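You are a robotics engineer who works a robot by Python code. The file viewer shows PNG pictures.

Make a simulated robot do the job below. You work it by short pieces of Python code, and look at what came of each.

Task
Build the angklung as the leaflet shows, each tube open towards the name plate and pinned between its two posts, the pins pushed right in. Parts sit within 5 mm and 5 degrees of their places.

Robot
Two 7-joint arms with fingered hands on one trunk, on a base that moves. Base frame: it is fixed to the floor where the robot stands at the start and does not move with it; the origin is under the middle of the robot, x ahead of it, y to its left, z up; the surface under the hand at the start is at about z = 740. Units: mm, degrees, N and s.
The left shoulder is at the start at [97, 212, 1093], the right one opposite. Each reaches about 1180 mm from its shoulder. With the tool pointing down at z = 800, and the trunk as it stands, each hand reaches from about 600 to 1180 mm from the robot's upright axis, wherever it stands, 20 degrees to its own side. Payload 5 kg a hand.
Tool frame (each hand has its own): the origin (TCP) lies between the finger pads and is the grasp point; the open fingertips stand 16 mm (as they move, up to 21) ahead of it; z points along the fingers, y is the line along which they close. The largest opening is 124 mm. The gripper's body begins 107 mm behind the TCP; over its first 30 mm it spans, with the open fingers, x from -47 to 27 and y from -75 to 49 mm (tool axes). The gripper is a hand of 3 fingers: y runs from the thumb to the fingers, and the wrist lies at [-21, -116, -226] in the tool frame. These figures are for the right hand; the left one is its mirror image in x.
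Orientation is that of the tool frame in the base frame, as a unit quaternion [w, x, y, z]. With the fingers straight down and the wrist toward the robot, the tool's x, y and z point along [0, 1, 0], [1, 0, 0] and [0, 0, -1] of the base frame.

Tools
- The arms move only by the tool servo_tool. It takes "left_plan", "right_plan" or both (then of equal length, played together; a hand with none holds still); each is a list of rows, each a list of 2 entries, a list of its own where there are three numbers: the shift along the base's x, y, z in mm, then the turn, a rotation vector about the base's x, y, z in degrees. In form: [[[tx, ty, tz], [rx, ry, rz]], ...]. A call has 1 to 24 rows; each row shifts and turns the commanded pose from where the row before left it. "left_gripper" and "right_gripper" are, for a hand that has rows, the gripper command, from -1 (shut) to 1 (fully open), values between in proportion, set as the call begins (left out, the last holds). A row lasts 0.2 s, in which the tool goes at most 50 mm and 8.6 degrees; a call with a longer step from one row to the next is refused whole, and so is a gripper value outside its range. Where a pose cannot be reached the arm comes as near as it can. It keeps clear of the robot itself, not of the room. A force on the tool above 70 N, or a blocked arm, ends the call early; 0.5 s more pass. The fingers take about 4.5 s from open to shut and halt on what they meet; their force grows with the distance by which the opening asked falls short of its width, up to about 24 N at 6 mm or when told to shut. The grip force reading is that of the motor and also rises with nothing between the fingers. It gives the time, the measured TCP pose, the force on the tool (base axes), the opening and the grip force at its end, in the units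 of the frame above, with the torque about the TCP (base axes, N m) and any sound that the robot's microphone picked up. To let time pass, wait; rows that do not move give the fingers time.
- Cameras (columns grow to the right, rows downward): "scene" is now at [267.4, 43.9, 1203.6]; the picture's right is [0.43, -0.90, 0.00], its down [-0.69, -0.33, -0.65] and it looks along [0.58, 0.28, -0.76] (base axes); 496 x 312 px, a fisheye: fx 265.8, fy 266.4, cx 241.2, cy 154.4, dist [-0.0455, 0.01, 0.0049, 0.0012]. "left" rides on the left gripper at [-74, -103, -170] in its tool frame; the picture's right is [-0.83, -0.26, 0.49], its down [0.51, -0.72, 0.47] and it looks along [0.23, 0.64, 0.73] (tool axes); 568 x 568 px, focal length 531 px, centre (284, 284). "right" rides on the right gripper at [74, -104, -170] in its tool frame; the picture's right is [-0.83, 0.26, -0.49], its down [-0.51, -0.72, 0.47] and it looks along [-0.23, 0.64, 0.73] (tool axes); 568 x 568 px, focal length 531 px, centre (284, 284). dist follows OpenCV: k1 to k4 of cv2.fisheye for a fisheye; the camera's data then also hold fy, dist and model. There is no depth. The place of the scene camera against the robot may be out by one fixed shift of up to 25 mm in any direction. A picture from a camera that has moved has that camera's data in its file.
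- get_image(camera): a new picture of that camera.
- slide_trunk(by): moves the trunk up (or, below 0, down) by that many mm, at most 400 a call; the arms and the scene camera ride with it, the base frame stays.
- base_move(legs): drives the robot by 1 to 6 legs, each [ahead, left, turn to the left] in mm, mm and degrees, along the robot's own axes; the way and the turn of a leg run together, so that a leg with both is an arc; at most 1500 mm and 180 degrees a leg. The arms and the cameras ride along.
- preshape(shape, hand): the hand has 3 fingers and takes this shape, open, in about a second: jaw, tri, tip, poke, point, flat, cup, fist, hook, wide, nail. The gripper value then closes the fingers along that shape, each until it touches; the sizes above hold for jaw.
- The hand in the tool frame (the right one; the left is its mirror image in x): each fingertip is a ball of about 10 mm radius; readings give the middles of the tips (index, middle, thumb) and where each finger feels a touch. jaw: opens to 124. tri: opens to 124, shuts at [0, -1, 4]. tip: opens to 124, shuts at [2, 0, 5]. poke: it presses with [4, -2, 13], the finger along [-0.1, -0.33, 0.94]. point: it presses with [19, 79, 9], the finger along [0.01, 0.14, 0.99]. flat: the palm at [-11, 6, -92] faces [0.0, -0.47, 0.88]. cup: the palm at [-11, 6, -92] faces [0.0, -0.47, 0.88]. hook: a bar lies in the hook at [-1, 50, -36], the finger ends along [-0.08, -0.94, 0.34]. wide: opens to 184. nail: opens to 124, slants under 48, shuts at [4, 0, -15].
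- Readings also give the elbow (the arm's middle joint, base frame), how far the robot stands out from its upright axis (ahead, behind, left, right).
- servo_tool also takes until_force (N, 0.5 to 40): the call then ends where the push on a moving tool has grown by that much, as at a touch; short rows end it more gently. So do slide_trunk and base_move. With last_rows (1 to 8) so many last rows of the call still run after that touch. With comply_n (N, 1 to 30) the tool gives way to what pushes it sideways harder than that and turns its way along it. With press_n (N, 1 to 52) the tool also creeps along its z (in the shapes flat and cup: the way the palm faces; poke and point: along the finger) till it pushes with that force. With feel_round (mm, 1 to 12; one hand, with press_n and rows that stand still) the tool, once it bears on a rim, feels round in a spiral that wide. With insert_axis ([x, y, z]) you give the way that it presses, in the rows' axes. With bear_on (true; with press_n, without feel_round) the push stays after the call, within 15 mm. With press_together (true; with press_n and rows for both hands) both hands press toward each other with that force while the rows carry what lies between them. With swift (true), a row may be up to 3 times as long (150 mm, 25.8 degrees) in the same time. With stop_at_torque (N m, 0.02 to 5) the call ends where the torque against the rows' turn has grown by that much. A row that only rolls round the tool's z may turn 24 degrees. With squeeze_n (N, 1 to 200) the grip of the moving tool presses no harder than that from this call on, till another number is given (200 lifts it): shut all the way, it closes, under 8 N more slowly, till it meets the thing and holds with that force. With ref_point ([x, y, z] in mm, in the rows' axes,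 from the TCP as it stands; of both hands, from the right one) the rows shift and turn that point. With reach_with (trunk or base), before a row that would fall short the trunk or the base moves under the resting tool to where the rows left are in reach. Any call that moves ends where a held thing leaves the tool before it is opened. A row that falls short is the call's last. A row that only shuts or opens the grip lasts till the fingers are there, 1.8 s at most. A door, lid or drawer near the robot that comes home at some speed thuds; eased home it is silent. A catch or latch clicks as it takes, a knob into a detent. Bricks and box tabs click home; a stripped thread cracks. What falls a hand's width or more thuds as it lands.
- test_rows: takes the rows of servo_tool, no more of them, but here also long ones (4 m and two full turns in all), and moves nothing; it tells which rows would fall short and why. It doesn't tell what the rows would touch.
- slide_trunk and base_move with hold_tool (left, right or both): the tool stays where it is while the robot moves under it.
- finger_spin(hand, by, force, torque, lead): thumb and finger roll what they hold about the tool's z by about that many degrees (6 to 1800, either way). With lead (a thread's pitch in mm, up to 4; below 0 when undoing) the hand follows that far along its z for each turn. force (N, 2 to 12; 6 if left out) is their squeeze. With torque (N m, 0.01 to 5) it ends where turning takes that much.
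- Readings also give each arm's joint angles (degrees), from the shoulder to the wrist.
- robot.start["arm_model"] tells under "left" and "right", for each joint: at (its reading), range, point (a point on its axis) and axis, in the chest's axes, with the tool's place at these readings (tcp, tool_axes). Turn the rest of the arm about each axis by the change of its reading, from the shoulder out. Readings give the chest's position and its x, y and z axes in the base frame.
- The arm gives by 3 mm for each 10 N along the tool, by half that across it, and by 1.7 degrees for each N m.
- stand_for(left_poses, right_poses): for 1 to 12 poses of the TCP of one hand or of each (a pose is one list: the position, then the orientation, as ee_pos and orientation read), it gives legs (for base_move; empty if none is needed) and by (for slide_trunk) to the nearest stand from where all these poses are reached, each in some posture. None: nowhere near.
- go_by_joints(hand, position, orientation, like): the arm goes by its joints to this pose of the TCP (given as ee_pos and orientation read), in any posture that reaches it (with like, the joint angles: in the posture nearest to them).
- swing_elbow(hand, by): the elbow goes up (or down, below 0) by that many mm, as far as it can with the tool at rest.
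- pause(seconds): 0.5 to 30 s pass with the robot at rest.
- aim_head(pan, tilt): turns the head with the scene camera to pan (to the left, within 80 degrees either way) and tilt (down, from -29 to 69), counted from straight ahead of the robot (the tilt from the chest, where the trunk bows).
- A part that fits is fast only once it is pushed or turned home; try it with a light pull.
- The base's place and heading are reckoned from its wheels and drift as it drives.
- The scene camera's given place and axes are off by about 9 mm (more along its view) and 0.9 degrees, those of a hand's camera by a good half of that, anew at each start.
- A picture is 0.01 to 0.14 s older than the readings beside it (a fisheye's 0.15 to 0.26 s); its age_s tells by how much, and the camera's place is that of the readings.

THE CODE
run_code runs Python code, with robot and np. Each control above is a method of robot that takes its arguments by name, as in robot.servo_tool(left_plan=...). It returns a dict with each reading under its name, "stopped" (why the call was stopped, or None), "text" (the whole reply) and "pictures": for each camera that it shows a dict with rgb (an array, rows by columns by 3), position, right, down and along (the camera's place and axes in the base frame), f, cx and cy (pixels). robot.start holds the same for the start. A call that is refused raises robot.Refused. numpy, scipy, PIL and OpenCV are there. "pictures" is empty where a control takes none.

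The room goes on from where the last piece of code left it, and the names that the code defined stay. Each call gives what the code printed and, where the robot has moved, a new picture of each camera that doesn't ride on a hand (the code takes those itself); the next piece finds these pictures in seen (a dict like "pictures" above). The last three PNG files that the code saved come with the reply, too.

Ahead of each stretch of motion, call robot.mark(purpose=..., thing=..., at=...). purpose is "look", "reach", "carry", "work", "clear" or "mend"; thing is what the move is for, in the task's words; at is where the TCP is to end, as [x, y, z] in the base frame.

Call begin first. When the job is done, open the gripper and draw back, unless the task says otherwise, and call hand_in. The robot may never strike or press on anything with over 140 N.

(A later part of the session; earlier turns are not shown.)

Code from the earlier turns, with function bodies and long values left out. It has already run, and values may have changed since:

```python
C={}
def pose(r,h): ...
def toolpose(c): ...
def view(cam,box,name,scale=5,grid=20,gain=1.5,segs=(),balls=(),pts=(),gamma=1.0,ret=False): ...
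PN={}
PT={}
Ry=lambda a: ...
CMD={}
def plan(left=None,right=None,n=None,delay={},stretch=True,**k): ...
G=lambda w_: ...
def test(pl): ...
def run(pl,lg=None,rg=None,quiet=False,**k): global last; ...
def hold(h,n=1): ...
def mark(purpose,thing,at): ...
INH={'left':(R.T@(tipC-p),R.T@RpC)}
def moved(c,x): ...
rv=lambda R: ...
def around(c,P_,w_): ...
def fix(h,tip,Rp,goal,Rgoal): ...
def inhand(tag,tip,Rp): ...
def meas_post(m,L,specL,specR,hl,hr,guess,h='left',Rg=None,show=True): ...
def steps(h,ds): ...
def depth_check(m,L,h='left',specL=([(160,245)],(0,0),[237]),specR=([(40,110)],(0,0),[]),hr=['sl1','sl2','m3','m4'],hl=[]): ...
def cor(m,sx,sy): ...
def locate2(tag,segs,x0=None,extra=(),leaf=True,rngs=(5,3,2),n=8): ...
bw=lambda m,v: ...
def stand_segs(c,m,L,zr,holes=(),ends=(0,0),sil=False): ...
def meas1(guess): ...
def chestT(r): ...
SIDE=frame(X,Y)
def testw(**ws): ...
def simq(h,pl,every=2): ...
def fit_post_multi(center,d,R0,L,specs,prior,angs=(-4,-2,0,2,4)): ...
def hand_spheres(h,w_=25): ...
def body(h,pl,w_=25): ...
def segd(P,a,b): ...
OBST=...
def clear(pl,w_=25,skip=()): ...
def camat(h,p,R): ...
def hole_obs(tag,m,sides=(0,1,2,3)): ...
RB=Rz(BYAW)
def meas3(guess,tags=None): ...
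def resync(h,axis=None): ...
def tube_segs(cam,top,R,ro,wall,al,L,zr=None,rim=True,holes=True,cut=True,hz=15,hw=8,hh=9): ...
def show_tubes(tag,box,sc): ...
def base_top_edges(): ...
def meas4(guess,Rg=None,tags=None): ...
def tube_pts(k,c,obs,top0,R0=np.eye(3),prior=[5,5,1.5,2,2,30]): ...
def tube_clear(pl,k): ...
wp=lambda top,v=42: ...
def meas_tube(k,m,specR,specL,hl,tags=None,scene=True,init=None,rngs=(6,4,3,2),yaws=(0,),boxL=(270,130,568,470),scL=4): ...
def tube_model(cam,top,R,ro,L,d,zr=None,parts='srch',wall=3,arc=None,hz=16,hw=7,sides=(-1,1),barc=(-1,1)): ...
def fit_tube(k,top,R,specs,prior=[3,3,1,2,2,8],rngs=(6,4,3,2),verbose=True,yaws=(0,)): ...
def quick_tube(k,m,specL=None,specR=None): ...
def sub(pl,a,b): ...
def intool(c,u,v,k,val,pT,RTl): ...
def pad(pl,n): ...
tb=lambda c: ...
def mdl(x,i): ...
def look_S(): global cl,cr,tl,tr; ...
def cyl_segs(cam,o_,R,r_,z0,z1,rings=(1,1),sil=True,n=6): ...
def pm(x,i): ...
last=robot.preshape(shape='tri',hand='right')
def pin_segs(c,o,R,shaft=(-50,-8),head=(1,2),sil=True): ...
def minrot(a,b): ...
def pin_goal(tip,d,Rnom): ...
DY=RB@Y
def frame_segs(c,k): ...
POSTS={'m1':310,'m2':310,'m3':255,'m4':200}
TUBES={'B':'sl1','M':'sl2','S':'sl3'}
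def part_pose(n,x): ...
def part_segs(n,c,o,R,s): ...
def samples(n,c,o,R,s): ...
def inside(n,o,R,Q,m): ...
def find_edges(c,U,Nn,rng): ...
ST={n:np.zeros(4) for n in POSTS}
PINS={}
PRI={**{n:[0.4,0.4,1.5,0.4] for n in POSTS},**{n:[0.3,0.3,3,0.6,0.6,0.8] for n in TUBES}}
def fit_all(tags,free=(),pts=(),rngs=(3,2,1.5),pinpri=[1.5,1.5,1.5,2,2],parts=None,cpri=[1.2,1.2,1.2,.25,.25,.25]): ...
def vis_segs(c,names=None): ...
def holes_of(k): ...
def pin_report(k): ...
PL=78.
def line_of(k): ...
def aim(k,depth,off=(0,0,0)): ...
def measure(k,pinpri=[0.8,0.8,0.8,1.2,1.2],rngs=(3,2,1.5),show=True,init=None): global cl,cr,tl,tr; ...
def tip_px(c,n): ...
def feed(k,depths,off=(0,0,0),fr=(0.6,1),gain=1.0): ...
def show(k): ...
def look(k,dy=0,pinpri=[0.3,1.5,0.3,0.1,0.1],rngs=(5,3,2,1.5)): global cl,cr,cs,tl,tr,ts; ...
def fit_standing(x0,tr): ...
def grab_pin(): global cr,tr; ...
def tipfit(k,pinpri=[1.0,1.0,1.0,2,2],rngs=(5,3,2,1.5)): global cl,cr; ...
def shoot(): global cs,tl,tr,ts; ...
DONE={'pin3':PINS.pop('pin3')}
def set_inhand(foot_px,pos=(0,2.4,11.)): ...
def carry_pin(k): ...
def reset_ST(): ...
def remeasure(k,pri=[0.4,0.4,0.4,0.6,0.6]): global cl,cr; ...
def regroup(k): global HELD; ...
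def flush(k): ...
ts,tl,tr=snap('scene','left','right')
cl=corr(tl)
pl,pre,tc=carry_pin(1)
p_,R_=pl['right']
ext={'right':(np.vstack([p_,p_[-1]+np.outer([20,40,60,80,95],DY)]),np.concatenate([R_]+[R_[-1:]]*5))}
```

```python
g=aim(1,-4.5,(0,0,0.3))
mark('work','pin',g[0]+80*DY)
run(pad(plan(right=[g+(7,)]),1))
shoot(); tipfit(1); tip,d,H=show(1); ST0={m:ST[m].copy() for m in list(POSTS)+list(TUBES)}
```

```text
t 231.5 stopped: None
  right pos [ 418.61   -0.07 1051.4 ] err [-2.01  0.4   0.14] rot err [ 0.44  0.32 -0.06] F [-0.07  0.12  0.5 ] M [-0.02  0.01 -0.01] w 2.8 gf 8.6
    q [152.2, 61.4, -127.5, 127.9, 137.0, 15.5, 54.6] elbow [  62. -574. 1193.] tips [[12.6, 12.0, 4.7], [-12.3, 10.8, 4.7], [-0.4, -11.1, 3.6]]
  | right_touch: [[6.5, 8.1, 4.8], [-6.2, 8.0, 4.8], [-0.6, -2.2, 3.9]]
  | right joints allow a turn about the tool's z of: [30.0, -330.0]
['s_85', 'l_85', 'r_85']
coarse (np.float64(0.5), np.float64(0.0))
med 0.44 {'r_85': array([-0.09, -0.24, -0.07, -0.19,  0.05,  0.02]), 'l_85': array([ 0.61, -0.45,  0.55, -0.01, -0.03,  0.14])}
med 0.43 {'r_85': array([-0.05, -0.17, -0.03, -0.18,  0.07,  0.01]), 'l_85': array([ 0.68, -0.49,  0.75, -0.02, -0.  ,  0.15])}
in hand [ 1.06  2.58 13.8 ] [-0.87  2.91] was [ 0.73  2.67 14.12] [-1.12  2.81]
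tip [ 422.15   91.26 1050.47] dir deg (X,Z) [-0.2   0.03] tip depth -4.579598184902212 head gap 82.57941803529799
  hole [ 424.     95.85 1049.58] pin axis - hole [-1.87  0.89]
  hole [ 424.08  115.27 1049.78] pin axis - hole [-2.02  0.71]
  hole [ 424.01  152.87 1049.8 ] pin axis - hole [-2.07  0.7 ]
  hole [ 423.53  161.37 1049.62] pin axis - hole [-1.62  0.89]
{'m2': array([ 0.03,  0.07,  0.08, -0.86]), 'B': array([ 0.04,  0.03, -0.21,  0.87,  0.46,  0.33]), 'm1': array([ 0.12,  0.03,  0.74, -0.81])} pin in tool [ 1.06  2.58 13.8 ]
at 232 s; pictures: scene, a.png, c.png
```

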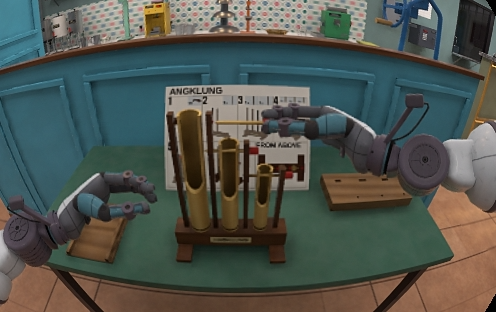

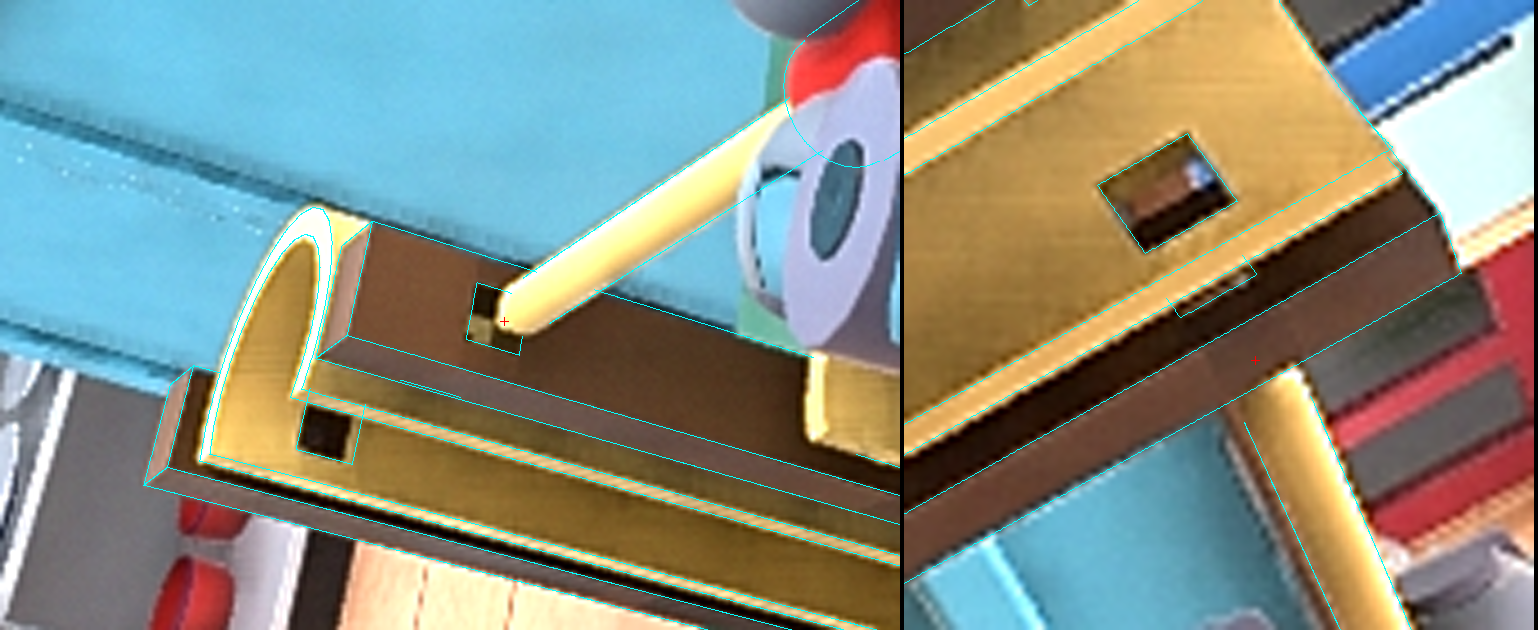

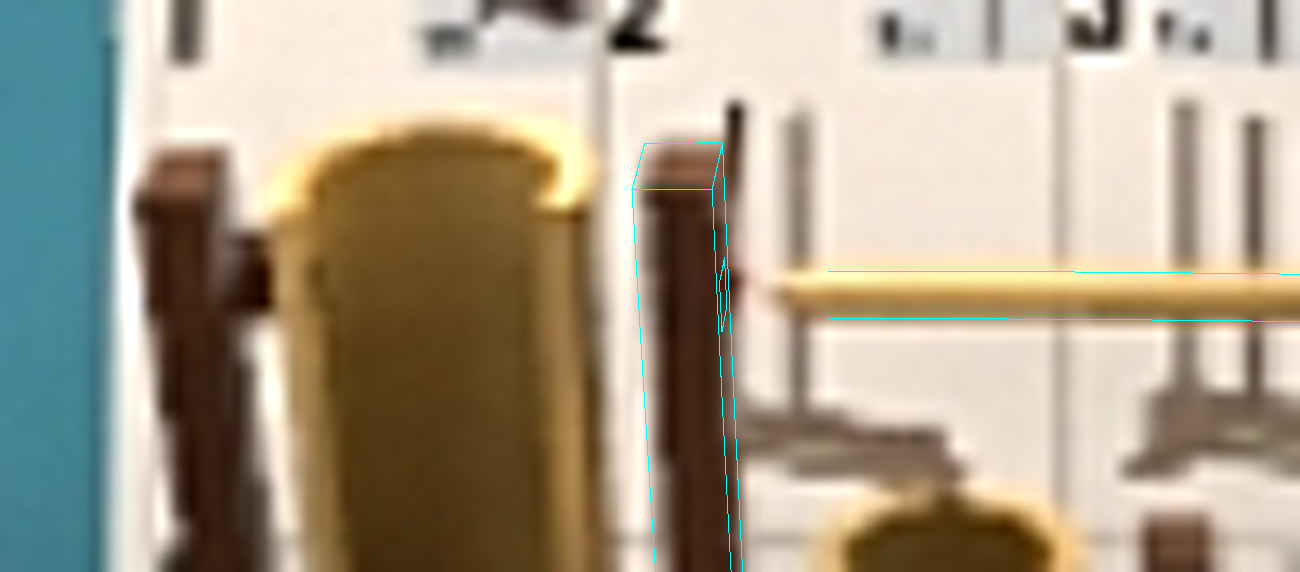

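```python
run(feed(1,[-3.8,-2.4,-0.8,1,3,5.5,9,12.5,15.5,18,20.5,23.5,27,31,35,39,42],off=(-0.75,0,0.1)),until_force=2)
if last['stopped']: resync('right',DY)
tip,d,H=remeasure(1)
```

```text
t 235.4 stopped: None
  right pos [ 421.7    47.02 1049.7 ] err [-0.11  0.9  -0.78] rot err [ 0.43  0.32 -0.29] F [-0.83 -0.39  0.3 ] M [ 0.03  0.01 -0.02] w 2.8 gf 9.1
    q [153.1, 53.9, -129.1, 128.0, 142.5, 22.2, 52.4] elbow [ 101. -537. 1218.] tips [[12.6, 12.0, 4.7], [-12.3, 10.8, 4.7], [-0.4, -11.1, 3.6]]
  | right_touch: [[5.5, 7.8, 5.4], [-6.2, 8.1, 4.8], [0.4, -2.2, 3.8]]
  | right joints allow a turn about the tool's z of: [30.0, -320.0]
['s_86', 'l_86', 'r_86']
med 0.43 {'r_86': array([ 0.88, -0.63, -1.12, -0.14,  0.16,  0.04]), 'l_86': array([ 0.66, -0.57,  0.45, -0.01, -0.05,  0.14])}
tip [ 424.59  138.36 1049.49] dir deg (X,Z) [-0.09  0.65] tip depth 38.678263853054716 head gap 39.31610807083846
  hole [ 424.05   99.68 1049.45] pin axis - hole [ 0.6 -0.4]
  hole [ 423.88  115.38 1049.59] pin axis - hole [ 0.74 -0.36]
  hole [ 423.79  152.98 1049.65] pin axis - hole [ 0.78 -0.  ]
  hole [ 423.29  161.54 1049.4 ] pin axis - hole [1.26 0.35]
{'m2': array([-0.77,  0.08, -0.03, -1.04]), 'B': array([ 0.1 , -0.04, -0.18,  0.7 ,  0.58,  0.7 ]), 'm1': array([ 0.08, -0.01,  0.7 , -1.04])} pin in tool [ 0.76  2.7  14.09]
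at 235 s; pictures: scene, a.png, c.png
```

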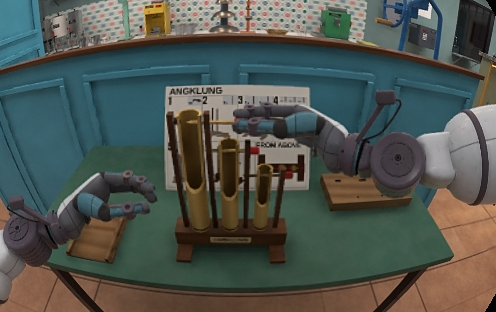

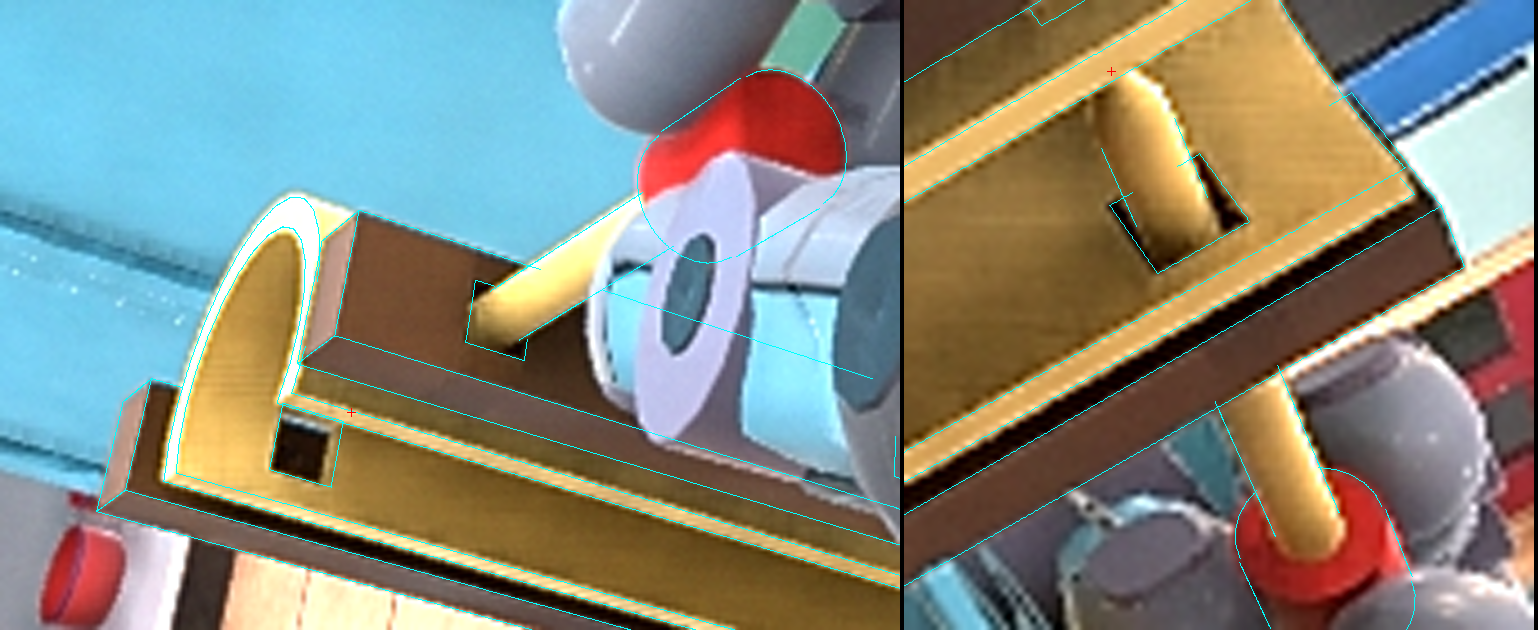

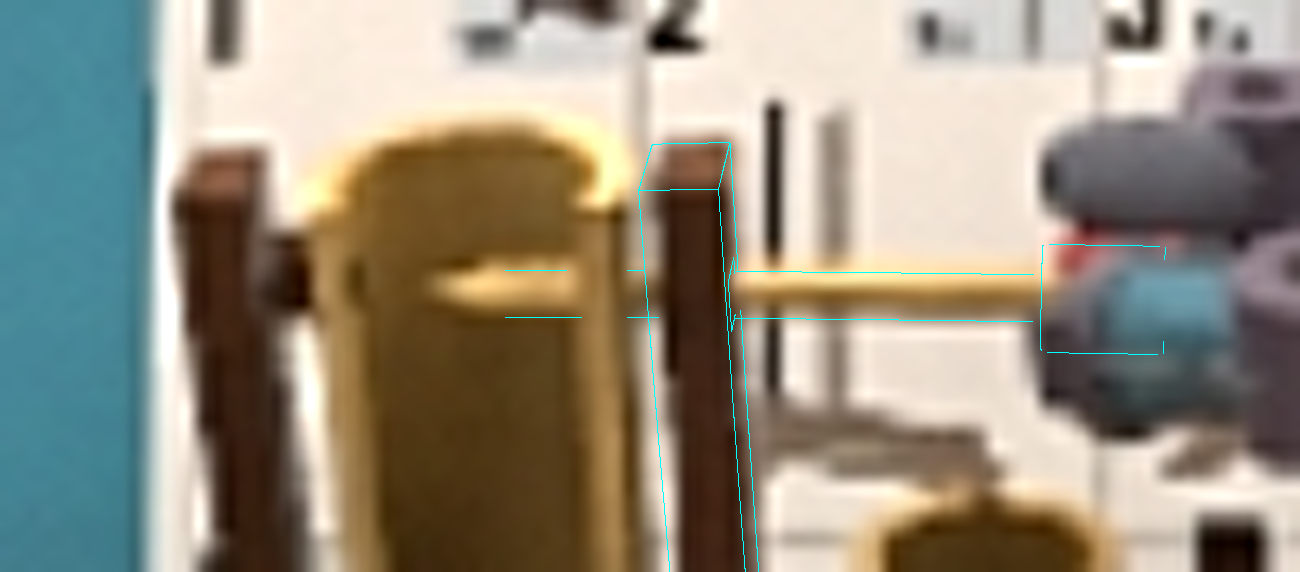

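```python
keep=ST['m2'].copy(); ST['m2']=ST0['m2']*[1,0.5,1,0]+[0,0,0,keep[3]]
pl=feed(1,[45,49,52.5,55,57,59.5,62,64,65.5,67,68.5,70.5,73,75,76.5,77.3],gain=0.6); ST['m2']=keep
run(pl,until_force=2)
if last['stopped']: resync('right',DY)
tip,d,H=remeasure(1,[0.4,0.4,0.4,0.15,0.15])
view(cl,(340,150,568,440),'b.png',4.5,0,1.8)
```

```text
t 238.8 stopped: None
  right pos [ 420.87   79.93 1051.  ] err [-0.39 -0.97 -0.06] rot err [ 0.53  0.39 -0.04] F [-0.09 -1.43  0.2 ] M [-0.04 -0.01  0.01] w 2.8 gf 8.7
    q [153.7, 49.1, -129.4, 127.8, 146.1, 25.5, 51.1] elbow [ 130. -511. 1237.] tips [[12.6, 12.0, 4.7], [-12.3, 10.8, 4.7], [-0.4, -11.1, 3.6]]
  | right_touch: [[5.7, 8.1, 5.5], [-5.6, 8.5, 5.1], [-0.7, -2.2, 4.4]]
  | right joints allow a turn about the tool's z of: [40.0, -320.0]
['s_87', 'l_87', 'r_87']
med 0.47 {'r_87': array([ 0.71, -0.57, -0.7 , -0.12,  0.16,  0.13]), 'l_87': array([ 0.9 , -0.62,  0.24, -0.05, -0.03,  0.15])}
tip [ 422.84  170.82 1048.64] dir deg (X,Z) [-0.14 -0.53] tip depth 72.65559127762624 head gap 5.340731558278123
  hole [ 424.07   98.17 1049.31] pin axis - hole [-1.06 -0.01]
  hole [ 424.03  115.42 1049.6 ] pin axis - hole [-1.07 -0.45]
  hole [ 424.15  153.02 1049.64] pin axis - hole [-1.27 -0.84]
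  hole [ 423.39  161.61 1049.37] pin axis - hole [-0.54 -0.65]
{'m2': array([-0.46,  0.1 , -0.59, -1.16]), 'B': array([ 0.06,  0.09, -0.5 ,  0.7 ,  0.26,  0.55]), 'm1': array([ 0.07,  0.01,  0.47, -1.06])} pin in tool [ 0.9   2.17 13.27]
at 239 s; pictures: scene, a.png, c.png, b.png
```

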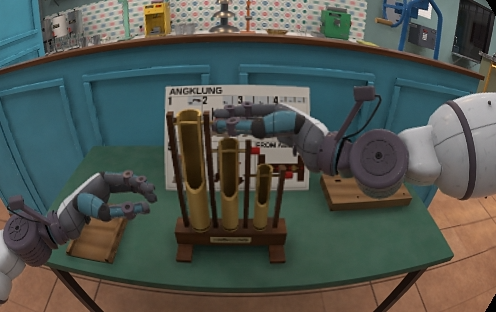

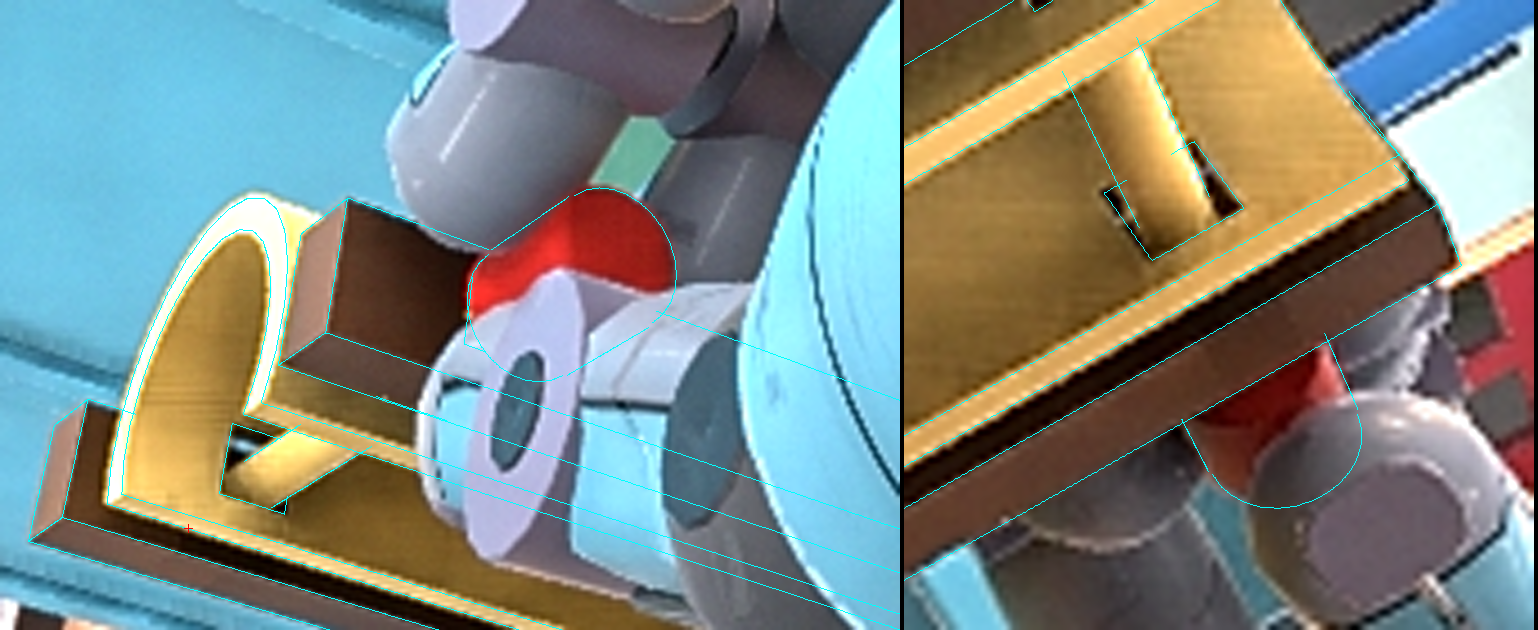

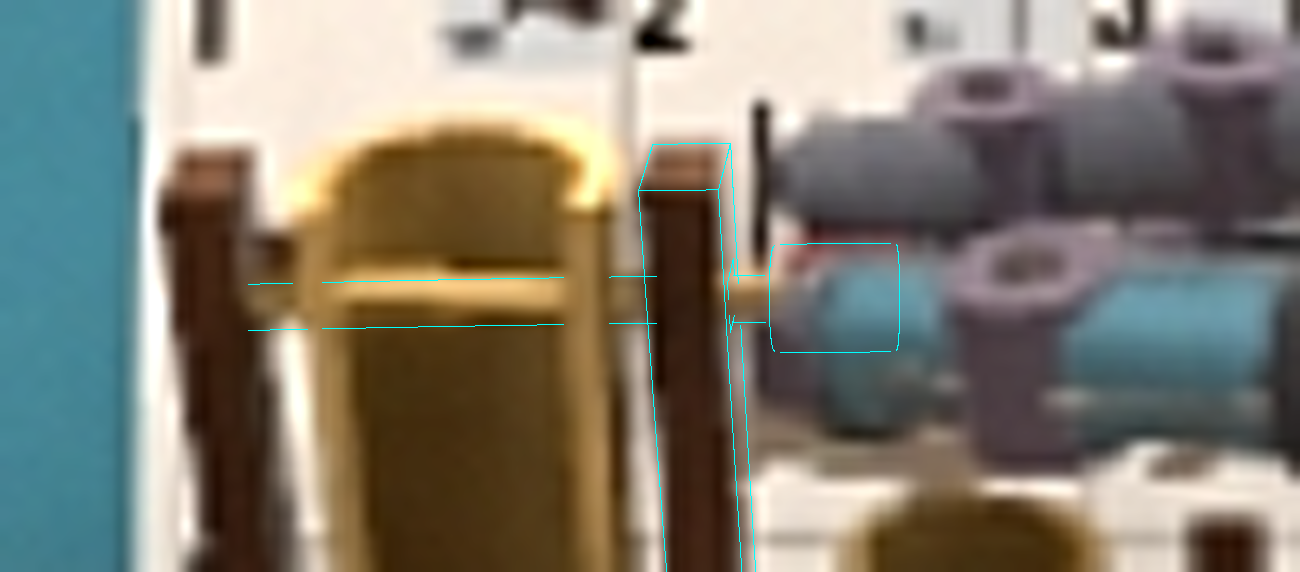

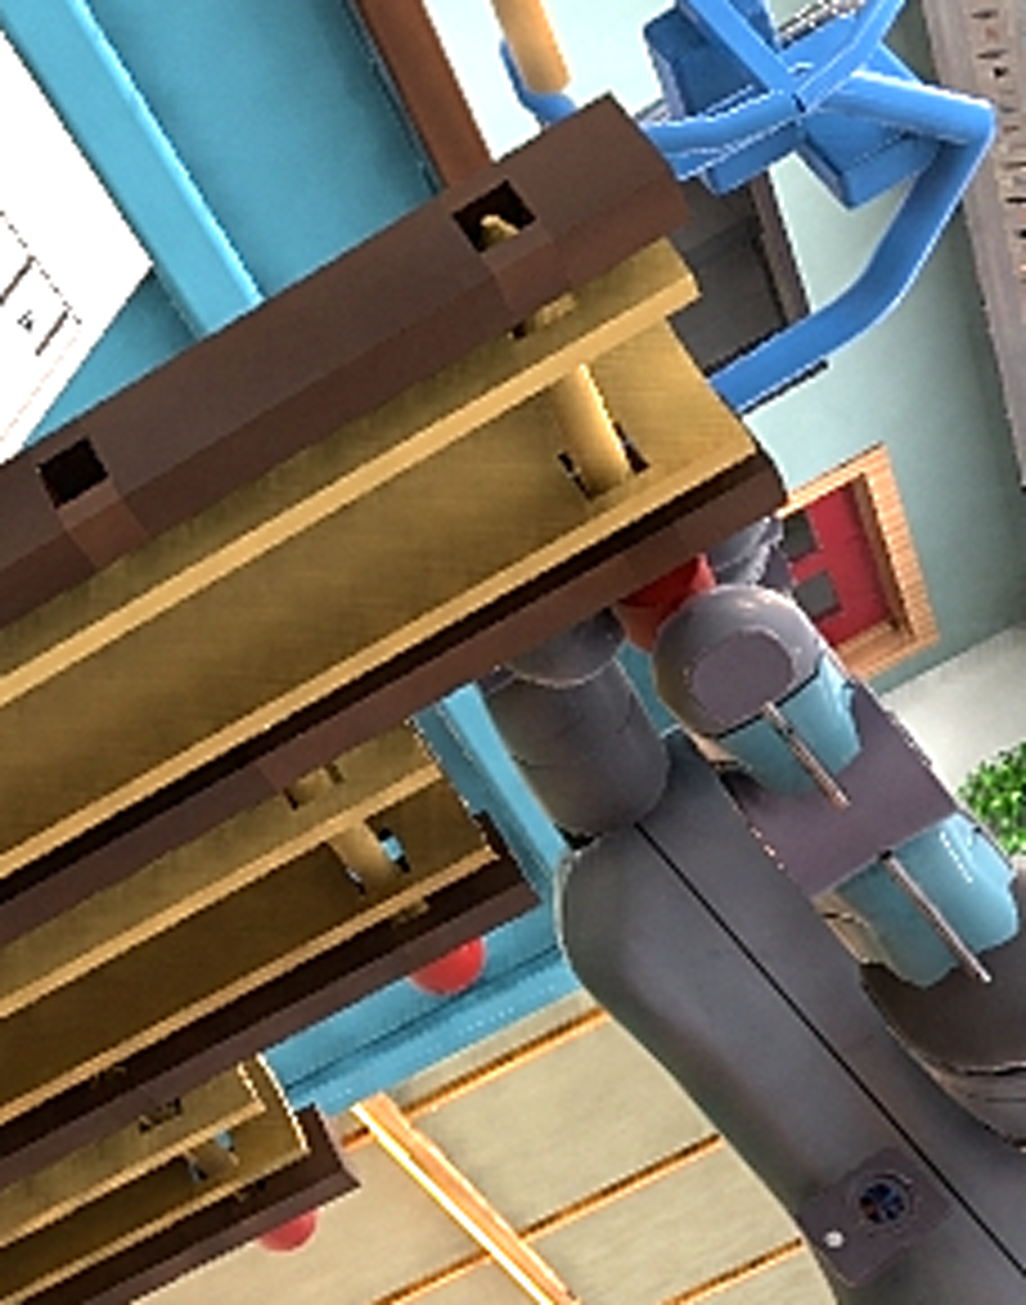

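```python
run(steps('right',[DY*1.5+[0.3,0,-0.2],DY*1.3+[0.2,0,0],DY*0.8,DY*0.4,DY*0]),until_force=2)
if last['stopped']: resync('right',DY)
ST['m2'][0]=-0.7
tip,d,H=remeasure(1,[0.4,0.4,0.4,0.15,0.15])
view(cl,(340,150,568,440),'b.png',4.5,0,1.8)
```

```text
t 240.1 stopped: None
  right pos [ 422.48   84.99 1049.7 ] err [ 0.74  0.09 -1.16] rot err [ 0.17  0.33 -0.01] F [-0.6   0.06 -0.2 ] M [-0.   -0.01  0.02] w 2.8 gf 9.1
    q [153.7, 48.4, -129.3, 127.6, 146.5, 25.9, 51.0] elbow [ 136. -505. 1236.] tips [[12.6, 12.0, 4.7], [-12.3, 10.8, 4.7], [-0.4, -11.1, 3.6]]
  | right_touch: [[5.6, 7.9, 4.9], [-5.7, 7.7, 5.5], [0.0, -2.0, 4.1]]
  | right joints allow a turn about the tool's z of: [40.0, -310.0]
['s_88', 'l_88', 'r_88']
med 0.51 {'r_88': array([ 0.13, -1.24, -1.32, -0.09,  0.08,  0.13]), 'l_88': array([ 1.15, -0.44,  0.78, -0.05,  0.03,  0.12])}
tip [ 424.12  175.65 1048.81] dir deg (X,Z) [-0.4  -0.58] tip depth 75.68655690592824 head gap 2.3093792242104865
  hole [ 423.7    99.96 1049.58] pin axis - hole [ 0.96 -0.  ]
  hole [ 424.32  115.37 1049.83] pin axis - hole [ 0.23 -0.41]
  hole [ 424.41  152.97 1049.89] pin axis - hole [-0.13 -0.85]
  hole [ 423.88  161.45 1049.65] pin axis - hole [ 0.34 -0.7 ]
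{'m2': array([-0.83,  0.09, -7.51, -0.91]), 'B': array([ 0.09,  0.14, -0.45,  0.94,  0.32,  0.64]), 'm1': array([ 0.1 ,  0.11,  0.46, -0.78])} pin in tool [ 1.02  2.28 13.39]
at 240 s; pictures: scene, a.png, c.png, b.png
```

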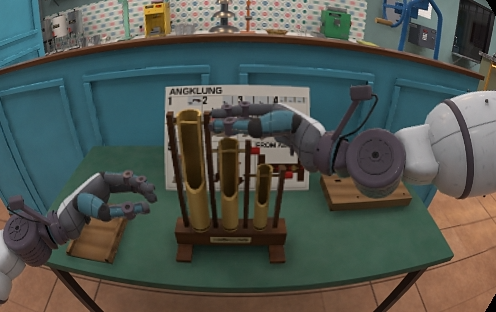

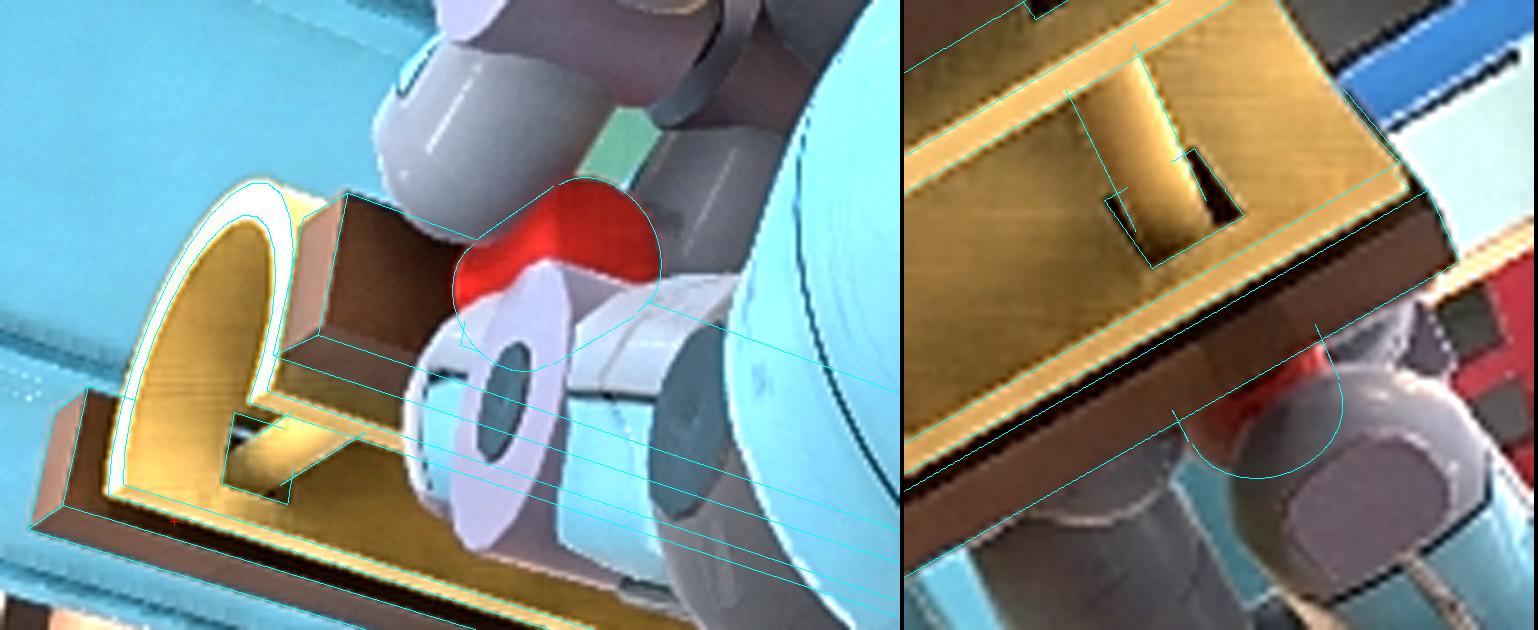

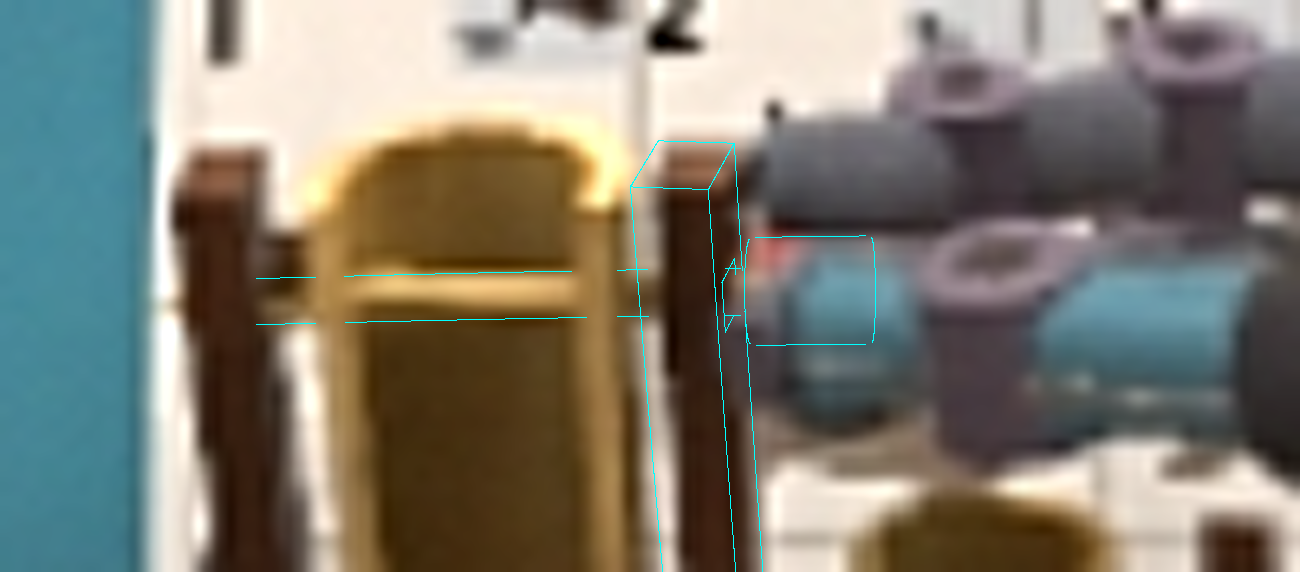

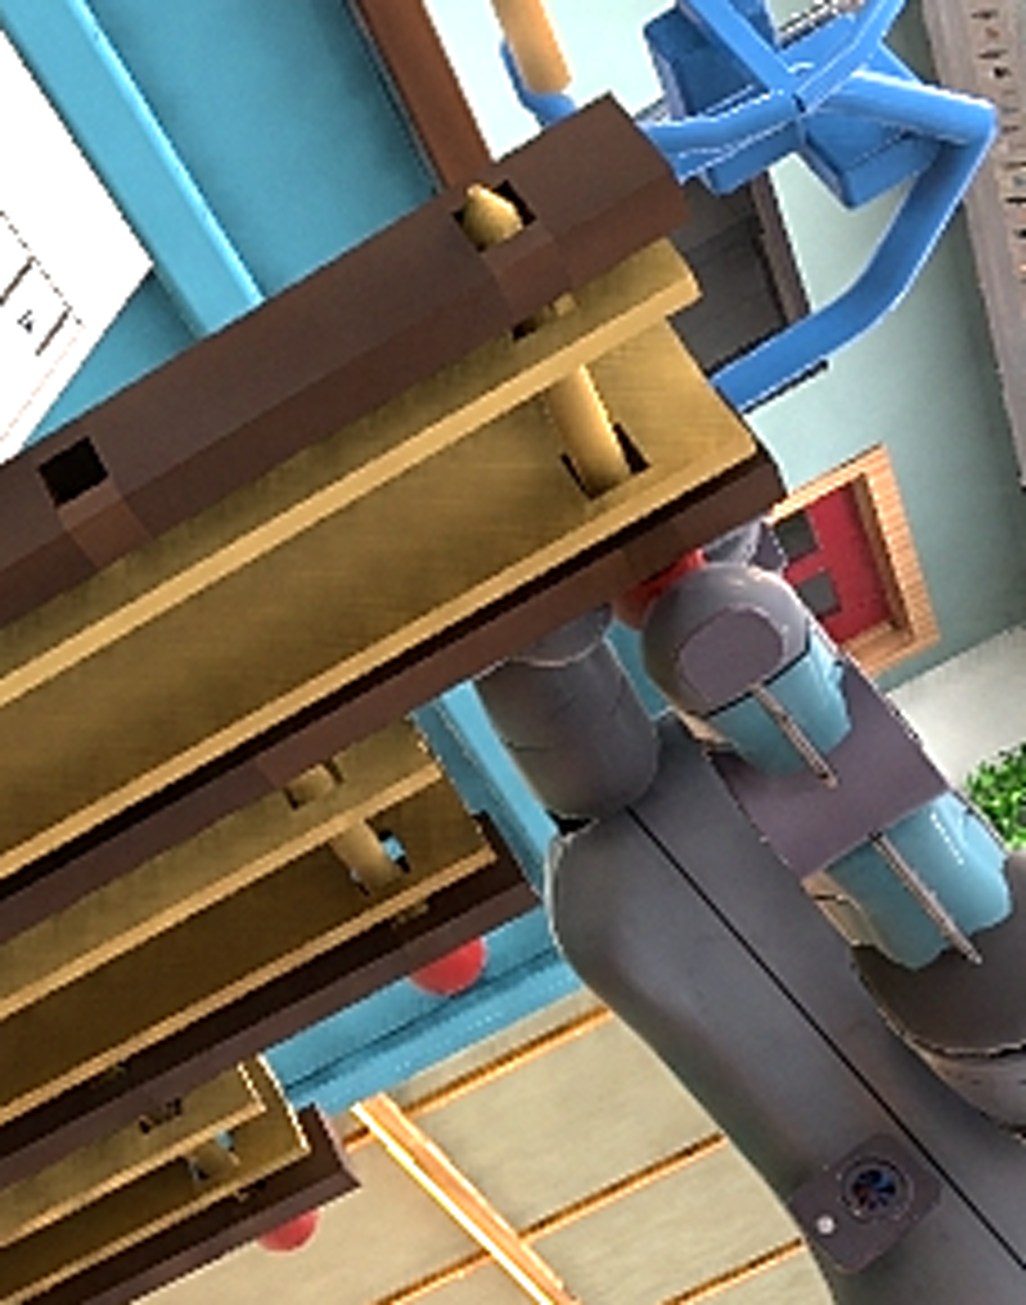

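```python
mark('clear','pin',CMD['right'][0]-22*DY)
run(hold('right',1),rg=G(16),quiet=True)
run(steps('right',[DY*-s for s in (3,7,7,4,1.5)])); HELD=None
ST['m2']=np.array([-0.35,0.05,0,-0.9]); PRI['m2'][2]=0.3
tip,d,H=look(1,-0.3); flush(1)
```

```text
t 242.6 stopped: None
  right pos [ 420.4    62.53 1049.1 ] err [-1.46  0.12 -1.76] rot err [ 0.17  0.33 -0.01] F [0.11 0.39 1.  ] M [ 0.02 -0.01  0.03] w 18.2 gf 0.2
    q [153.3, 51.7, -129.1, 127.9, 144.6, 23.3, 51.2] elbow [ 116. -523. 1228.] tips [[11.9, 18.3, 5.3], [-11.5, 17.8, 5.0], [0.3, -19.1, 3.2]]
  | right joints allow a turn about the tool's z of: [30.0, -320.0]
['s_89', 'l_89', 'r_89']
med 0.42 {'r_89': array([ 1.93, -0.25, -0.28, -0.03,  0.09,  0.26]), 'l_89': array([ 0.99, -0.58,  0.55, -0.06,  0.  ,  0.15])}
tip [ 424.05  175.   1048.74] dir deg (X,Z) [-0.35 -0.47] tip depth 75.86795608138503 head gap 2.129367333677848
  hole [ 424.15   99.13 1049.53] pin axis - hole [ 0.36 -0.16]
  hole [ 424.23  115.27 1049.7 ] pin axis - hole [ 0.19 -0.46]
  hole [ 424.27  152.87 1049.84] pin axis - hole [-0.08 -0.91]
  hole [ 423.75  161.3  1049.53] pin axis - hole [ 0.39 -0.67]
{'m2': array([-0.66,  0.11, -0.16, -0.95]), 'B': array([ 0.2 ,  0.15, -0.39,  0.85,  0.14,  1.02]), 'm1': array([ 0.13,  0.08,  0.87, -0.9 ])} pin in tool [ 2.28  2.62 34.42]
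at 243 s; pictures: scene, a.png, c.png, b.png
```

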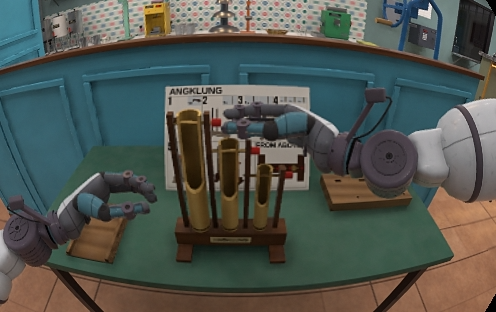

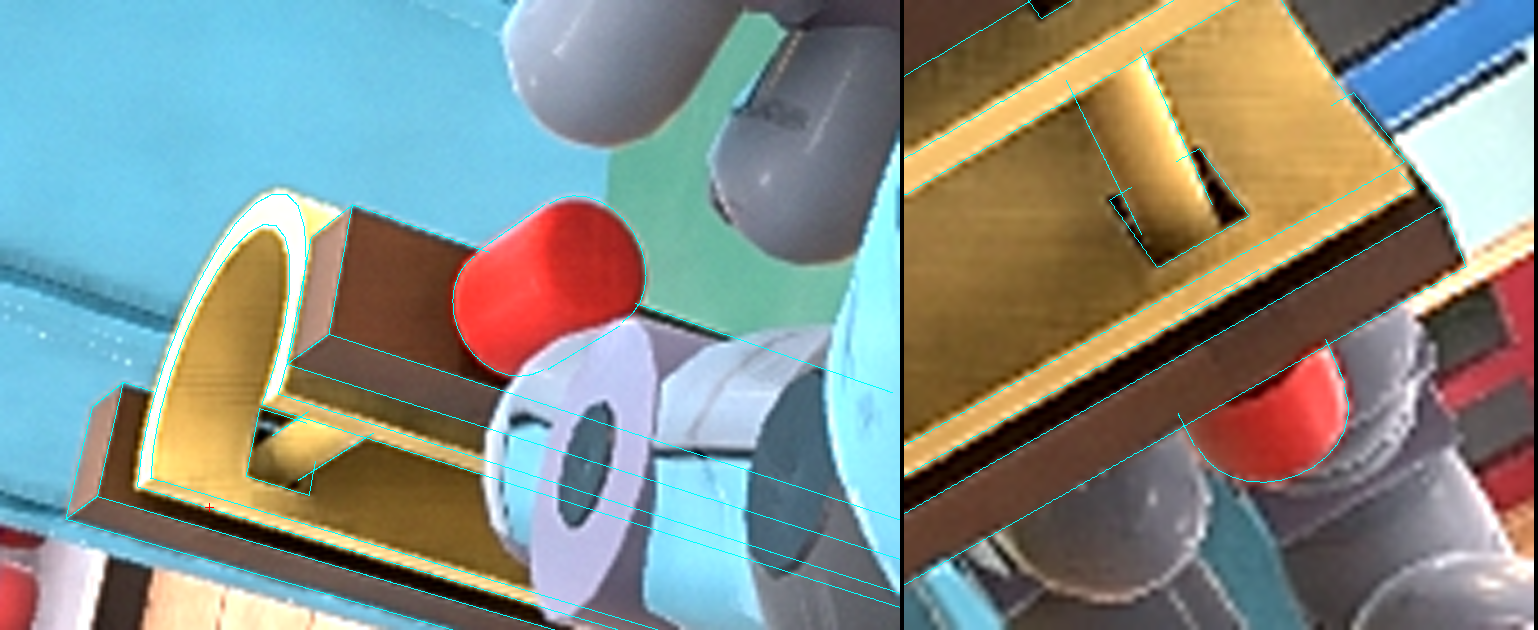

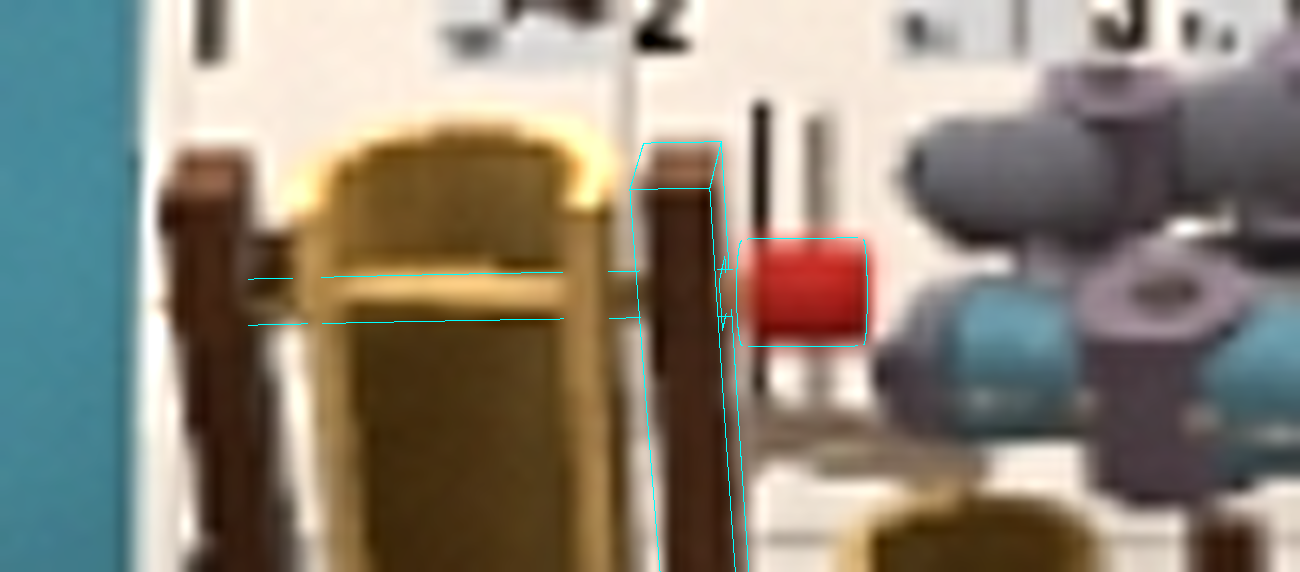

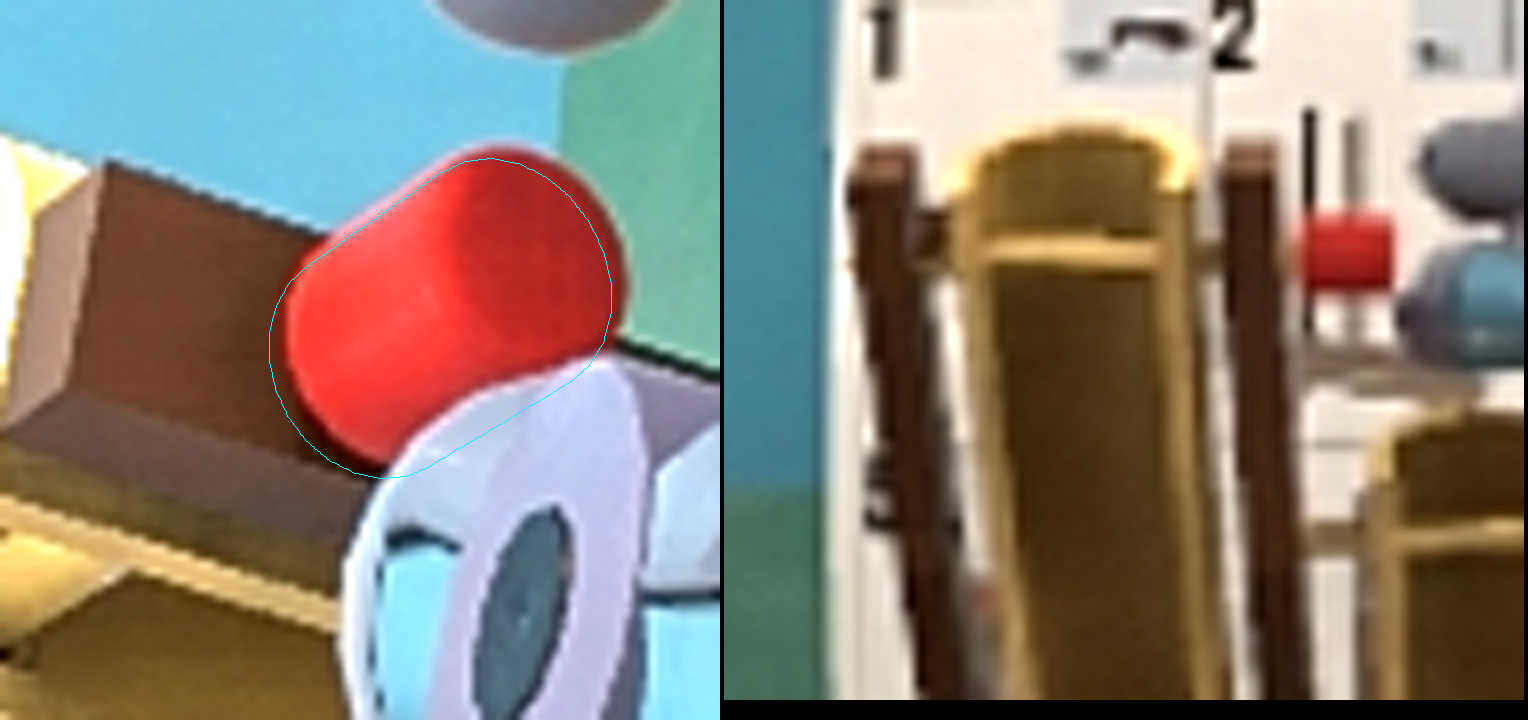

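```python
pT,RTl=toolpose(moved(C[tr],PN[tr])); print(pT,pT-CMD['right'][0],rv(RTl@SIDE.T),{m:ST[m] for m in ('m3','m4','M','S')})
Rg=RB@Ry(4)@SIDE
pc=H[0]+5*DY   # middle of post 2 at the pin
tgt=pc-Rg@[0,-0.4,5.4]+[0.3,0,0.5]
p,R=CMD['right']
pl=plan(right=[(tgt-27*DY,Rg,6),(tgt,Rg,7)])
test(pl); clear(pl,26,skip=('p2',)); print(pl['right'][0],tgt)
for w_ in (26,14):
    for t_ in ([12,w_/2+9.7,5.3],[-12,w_/2+9.7,5],[0,-w_/2-10.3,3.2]):
        q=tgt+Rg@np.array(t_); print(w_,q-pc,'to tube',np.hypot(*(q-PT['sl1'])[:2])-20.6-10)
```

```text
[ 420.43   62.66 1048.71] [-1.43  0.26 -2.15] [-1.64 10.37 -2.02] {'m3': array([ 0.12,  0.16, -0.14, -0.86]), 'm4': array([ 0.06, -0.36, 20.89, -0.96]), 'M': array([ 0.03, -0.02, -6.  ,  1.26, -0.63, -0.18]), 'S': array([ 0.1 , -0.04, -6.74,  1.18, -0.38, -0.2 ])}
8 rows: every row is in reach
right fingertips at the last pose, as now bent (base frame): [[399.0, 218.0, 1060.0], [397.0, 218.0, 1036.0], [363.0, 206.0, 1051.0]]
right [(7, 'TB', 8, 10), (12, 'TM', 0, 1), (20, 'p3', 8, 14), (46, 'p4', 5, 14)]
arms 128.0 (np.int64(8), np.int64(0), np.int64(10))
[[ 421.86   62.4  1050.86]
 [ 422.28   63.67 1050.75]
 [ 423.52   67.43 1050.41]
 [ 424.66   73.17 1050.1 ]
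 [ 424.96   79.52 1050.01]
 [ 424.92   86.1  1050.01]
 [ 424.89   92.64 1050.01]
 [ 424.86   97.22 1050.01]
 [ 424.86   98.73 1050.01]] [ 424.86   98.73 1050.01]
26 [24.18  0.03 10.86] to tube 8.193684175175804
26 [ 22.51  -0.28 -13.08] to tube 7.3882123467412555
26 [-22.53  -2.33   2.1 ] to tube 8.264151425764517
14 [18.2  -0.   11.28] to tube 4.686648096301717
14 [ 16.52  -0.31 -12.66] to tube 4.089231842580524
14 [-16.55  -2.29   1.68] to tube 5.212565731719131
at 243 s; pictures: scene
```

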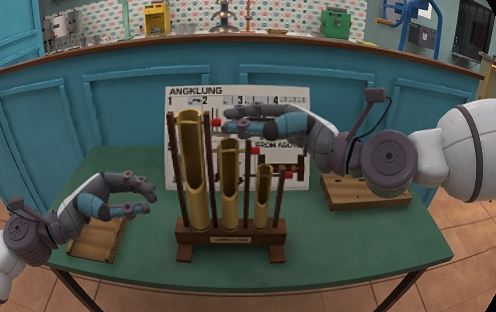

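```python
tgt=tgt+0.7*DY
mark('mend','post 2',tgt)
run(plan(right=[(tgt-27*DY,Rg,6),(tgt,Rg,7)]),rg=G(26),until_force=2)
if not last['stopped']:
    print(pose(last,'right')[0]-tgt)
    if abs((pose(last,'right')[0]-tgt)[1])<1.8:
        run(hold('right',1),rg=-1,squeeze_n=5)
def reset_low():
    ST['m3']=np.array([-0.68,0,-0.2,-0.9]); ST['m4']=np.array([0,0,0,-0.9]); ST['M']=np.array([0,0,-1.3,1.2,-0.3,0.6]); ST['S']=np.array([0,0,-2,1.2,-0.3,0.7])
    for m in POSTS: PRI[m][2]=0.2
    PRI['m3'][0]=1.0; PRI['m3'][1]=0.05; PRI['m4'][0]=1.0; PRI['m4'][1]=0.05
reset_low()
tip,d,H=look(1,0); print({m:ST[m] for m in ('m3','m4','M','S')})
```

```text
t 244.8 stopped: None
  right pos [ 424.47   99.28 1050.1 ] err [-0.38 -0.15  0.09] rot err [0.21 0.43 0.  ] F [ 0.37 -0.52  0.1 ] M [ 0.01 -0.02  0.  ] w 27.3 gf 0.0
    q [146.8, 48.3, -123.9, 125.4, 137.0, 27.0, 52.4] elbow [ 149. -505. 1201.] tips [[11.4, 22.4, 4.5], [-12.3, 23.0, 5.5], [-0.1, -23.2, 3.2]]
  | right joints allow a turn about the tool's z of: [150.0, -360.0]
[-0.38 -0.15  0.09]
t 246.5 stopped: None
  right pos [ 424.47   99.28 1050.1 ] err [-0.38 -0.15  0.09] rot err [0.21 0.43 0.  ] F [ 0.99 -0.17 -1.  ] M [ 0.   -0.03 -0.02] w 9.7 gf 5.2
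    q [146.8, 48.4, -123.9, 125.4, 137.0, 27.0, 52.4] elbow [ 149. -505. 1201.] tips [[12.4, 11.5, 4.2], [-11.6, 15.2, 4.5], [-0.1, -17.8, 3.8]]
  | left_mean force: [-0.12, 0.02, 0.01]
  | right_mean force: [0.09, -0.21, 0.08]
  | right_touch: [[11.8, 4.5, 4.9], [-12.8, 7.7, 4.4], [1.4, -8.7, 4.2]]
  | right joints allow a turn about the tool's z of: [150.0, -360.0]
['s_90', 'l_90', 'r_90']
med 0.48 {'r_90': array([ 1.88, -1.46, -0.98,  0.26,  0.07,  0.08]), 'l_90': array([ 1.3 ,  0.35,  0.08, -0.15,  0.  ,  0.04])}
tip [ 423.69  180.67 1048.8 ] dir deg (X,Z) [-0.37 -0.49] tip depth 84.37604618468511 head gap -6.378887362350467
  hole [ 424.4    96.3  1050.26] pin axis - hole [-0.16 -0.74]
  hole [ 424.35  115.18 1049.62] pin axis - hole [-0.23 -0.26]
  hole [ 424.64  152.78 1049.69] pin axis - hole [-0.76 -0.65]
  hole [ 424.28  161.21 1049.46] pin axis - hole [-0.46 -0.49]
{'m2': array([-0.06,  0.16, -0.05, -0.19]), 'B': array([ 0.11,  0.17, -0.75,  0.73,  0.28,  0.51]), 'm1': array([ 0.15,  0.2 ,  0.13, -0.97])} pin in tool [ 1.3  -0.94  4.11]
{'m3': array([-0.28, -0.01, -0.01, -0.76]), 'm4': array([-0.15,  0.03, -0.01, -0.66]), 'M': array([ 0.32, -0.06, -1.56,  1.28, -0.56, -0.66]), 'S': array([ 0.07, -0.02, -6.87,  1.21, -0.55, -0.22])}
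at 247 s; pictures: scene, a.png, c.png
```

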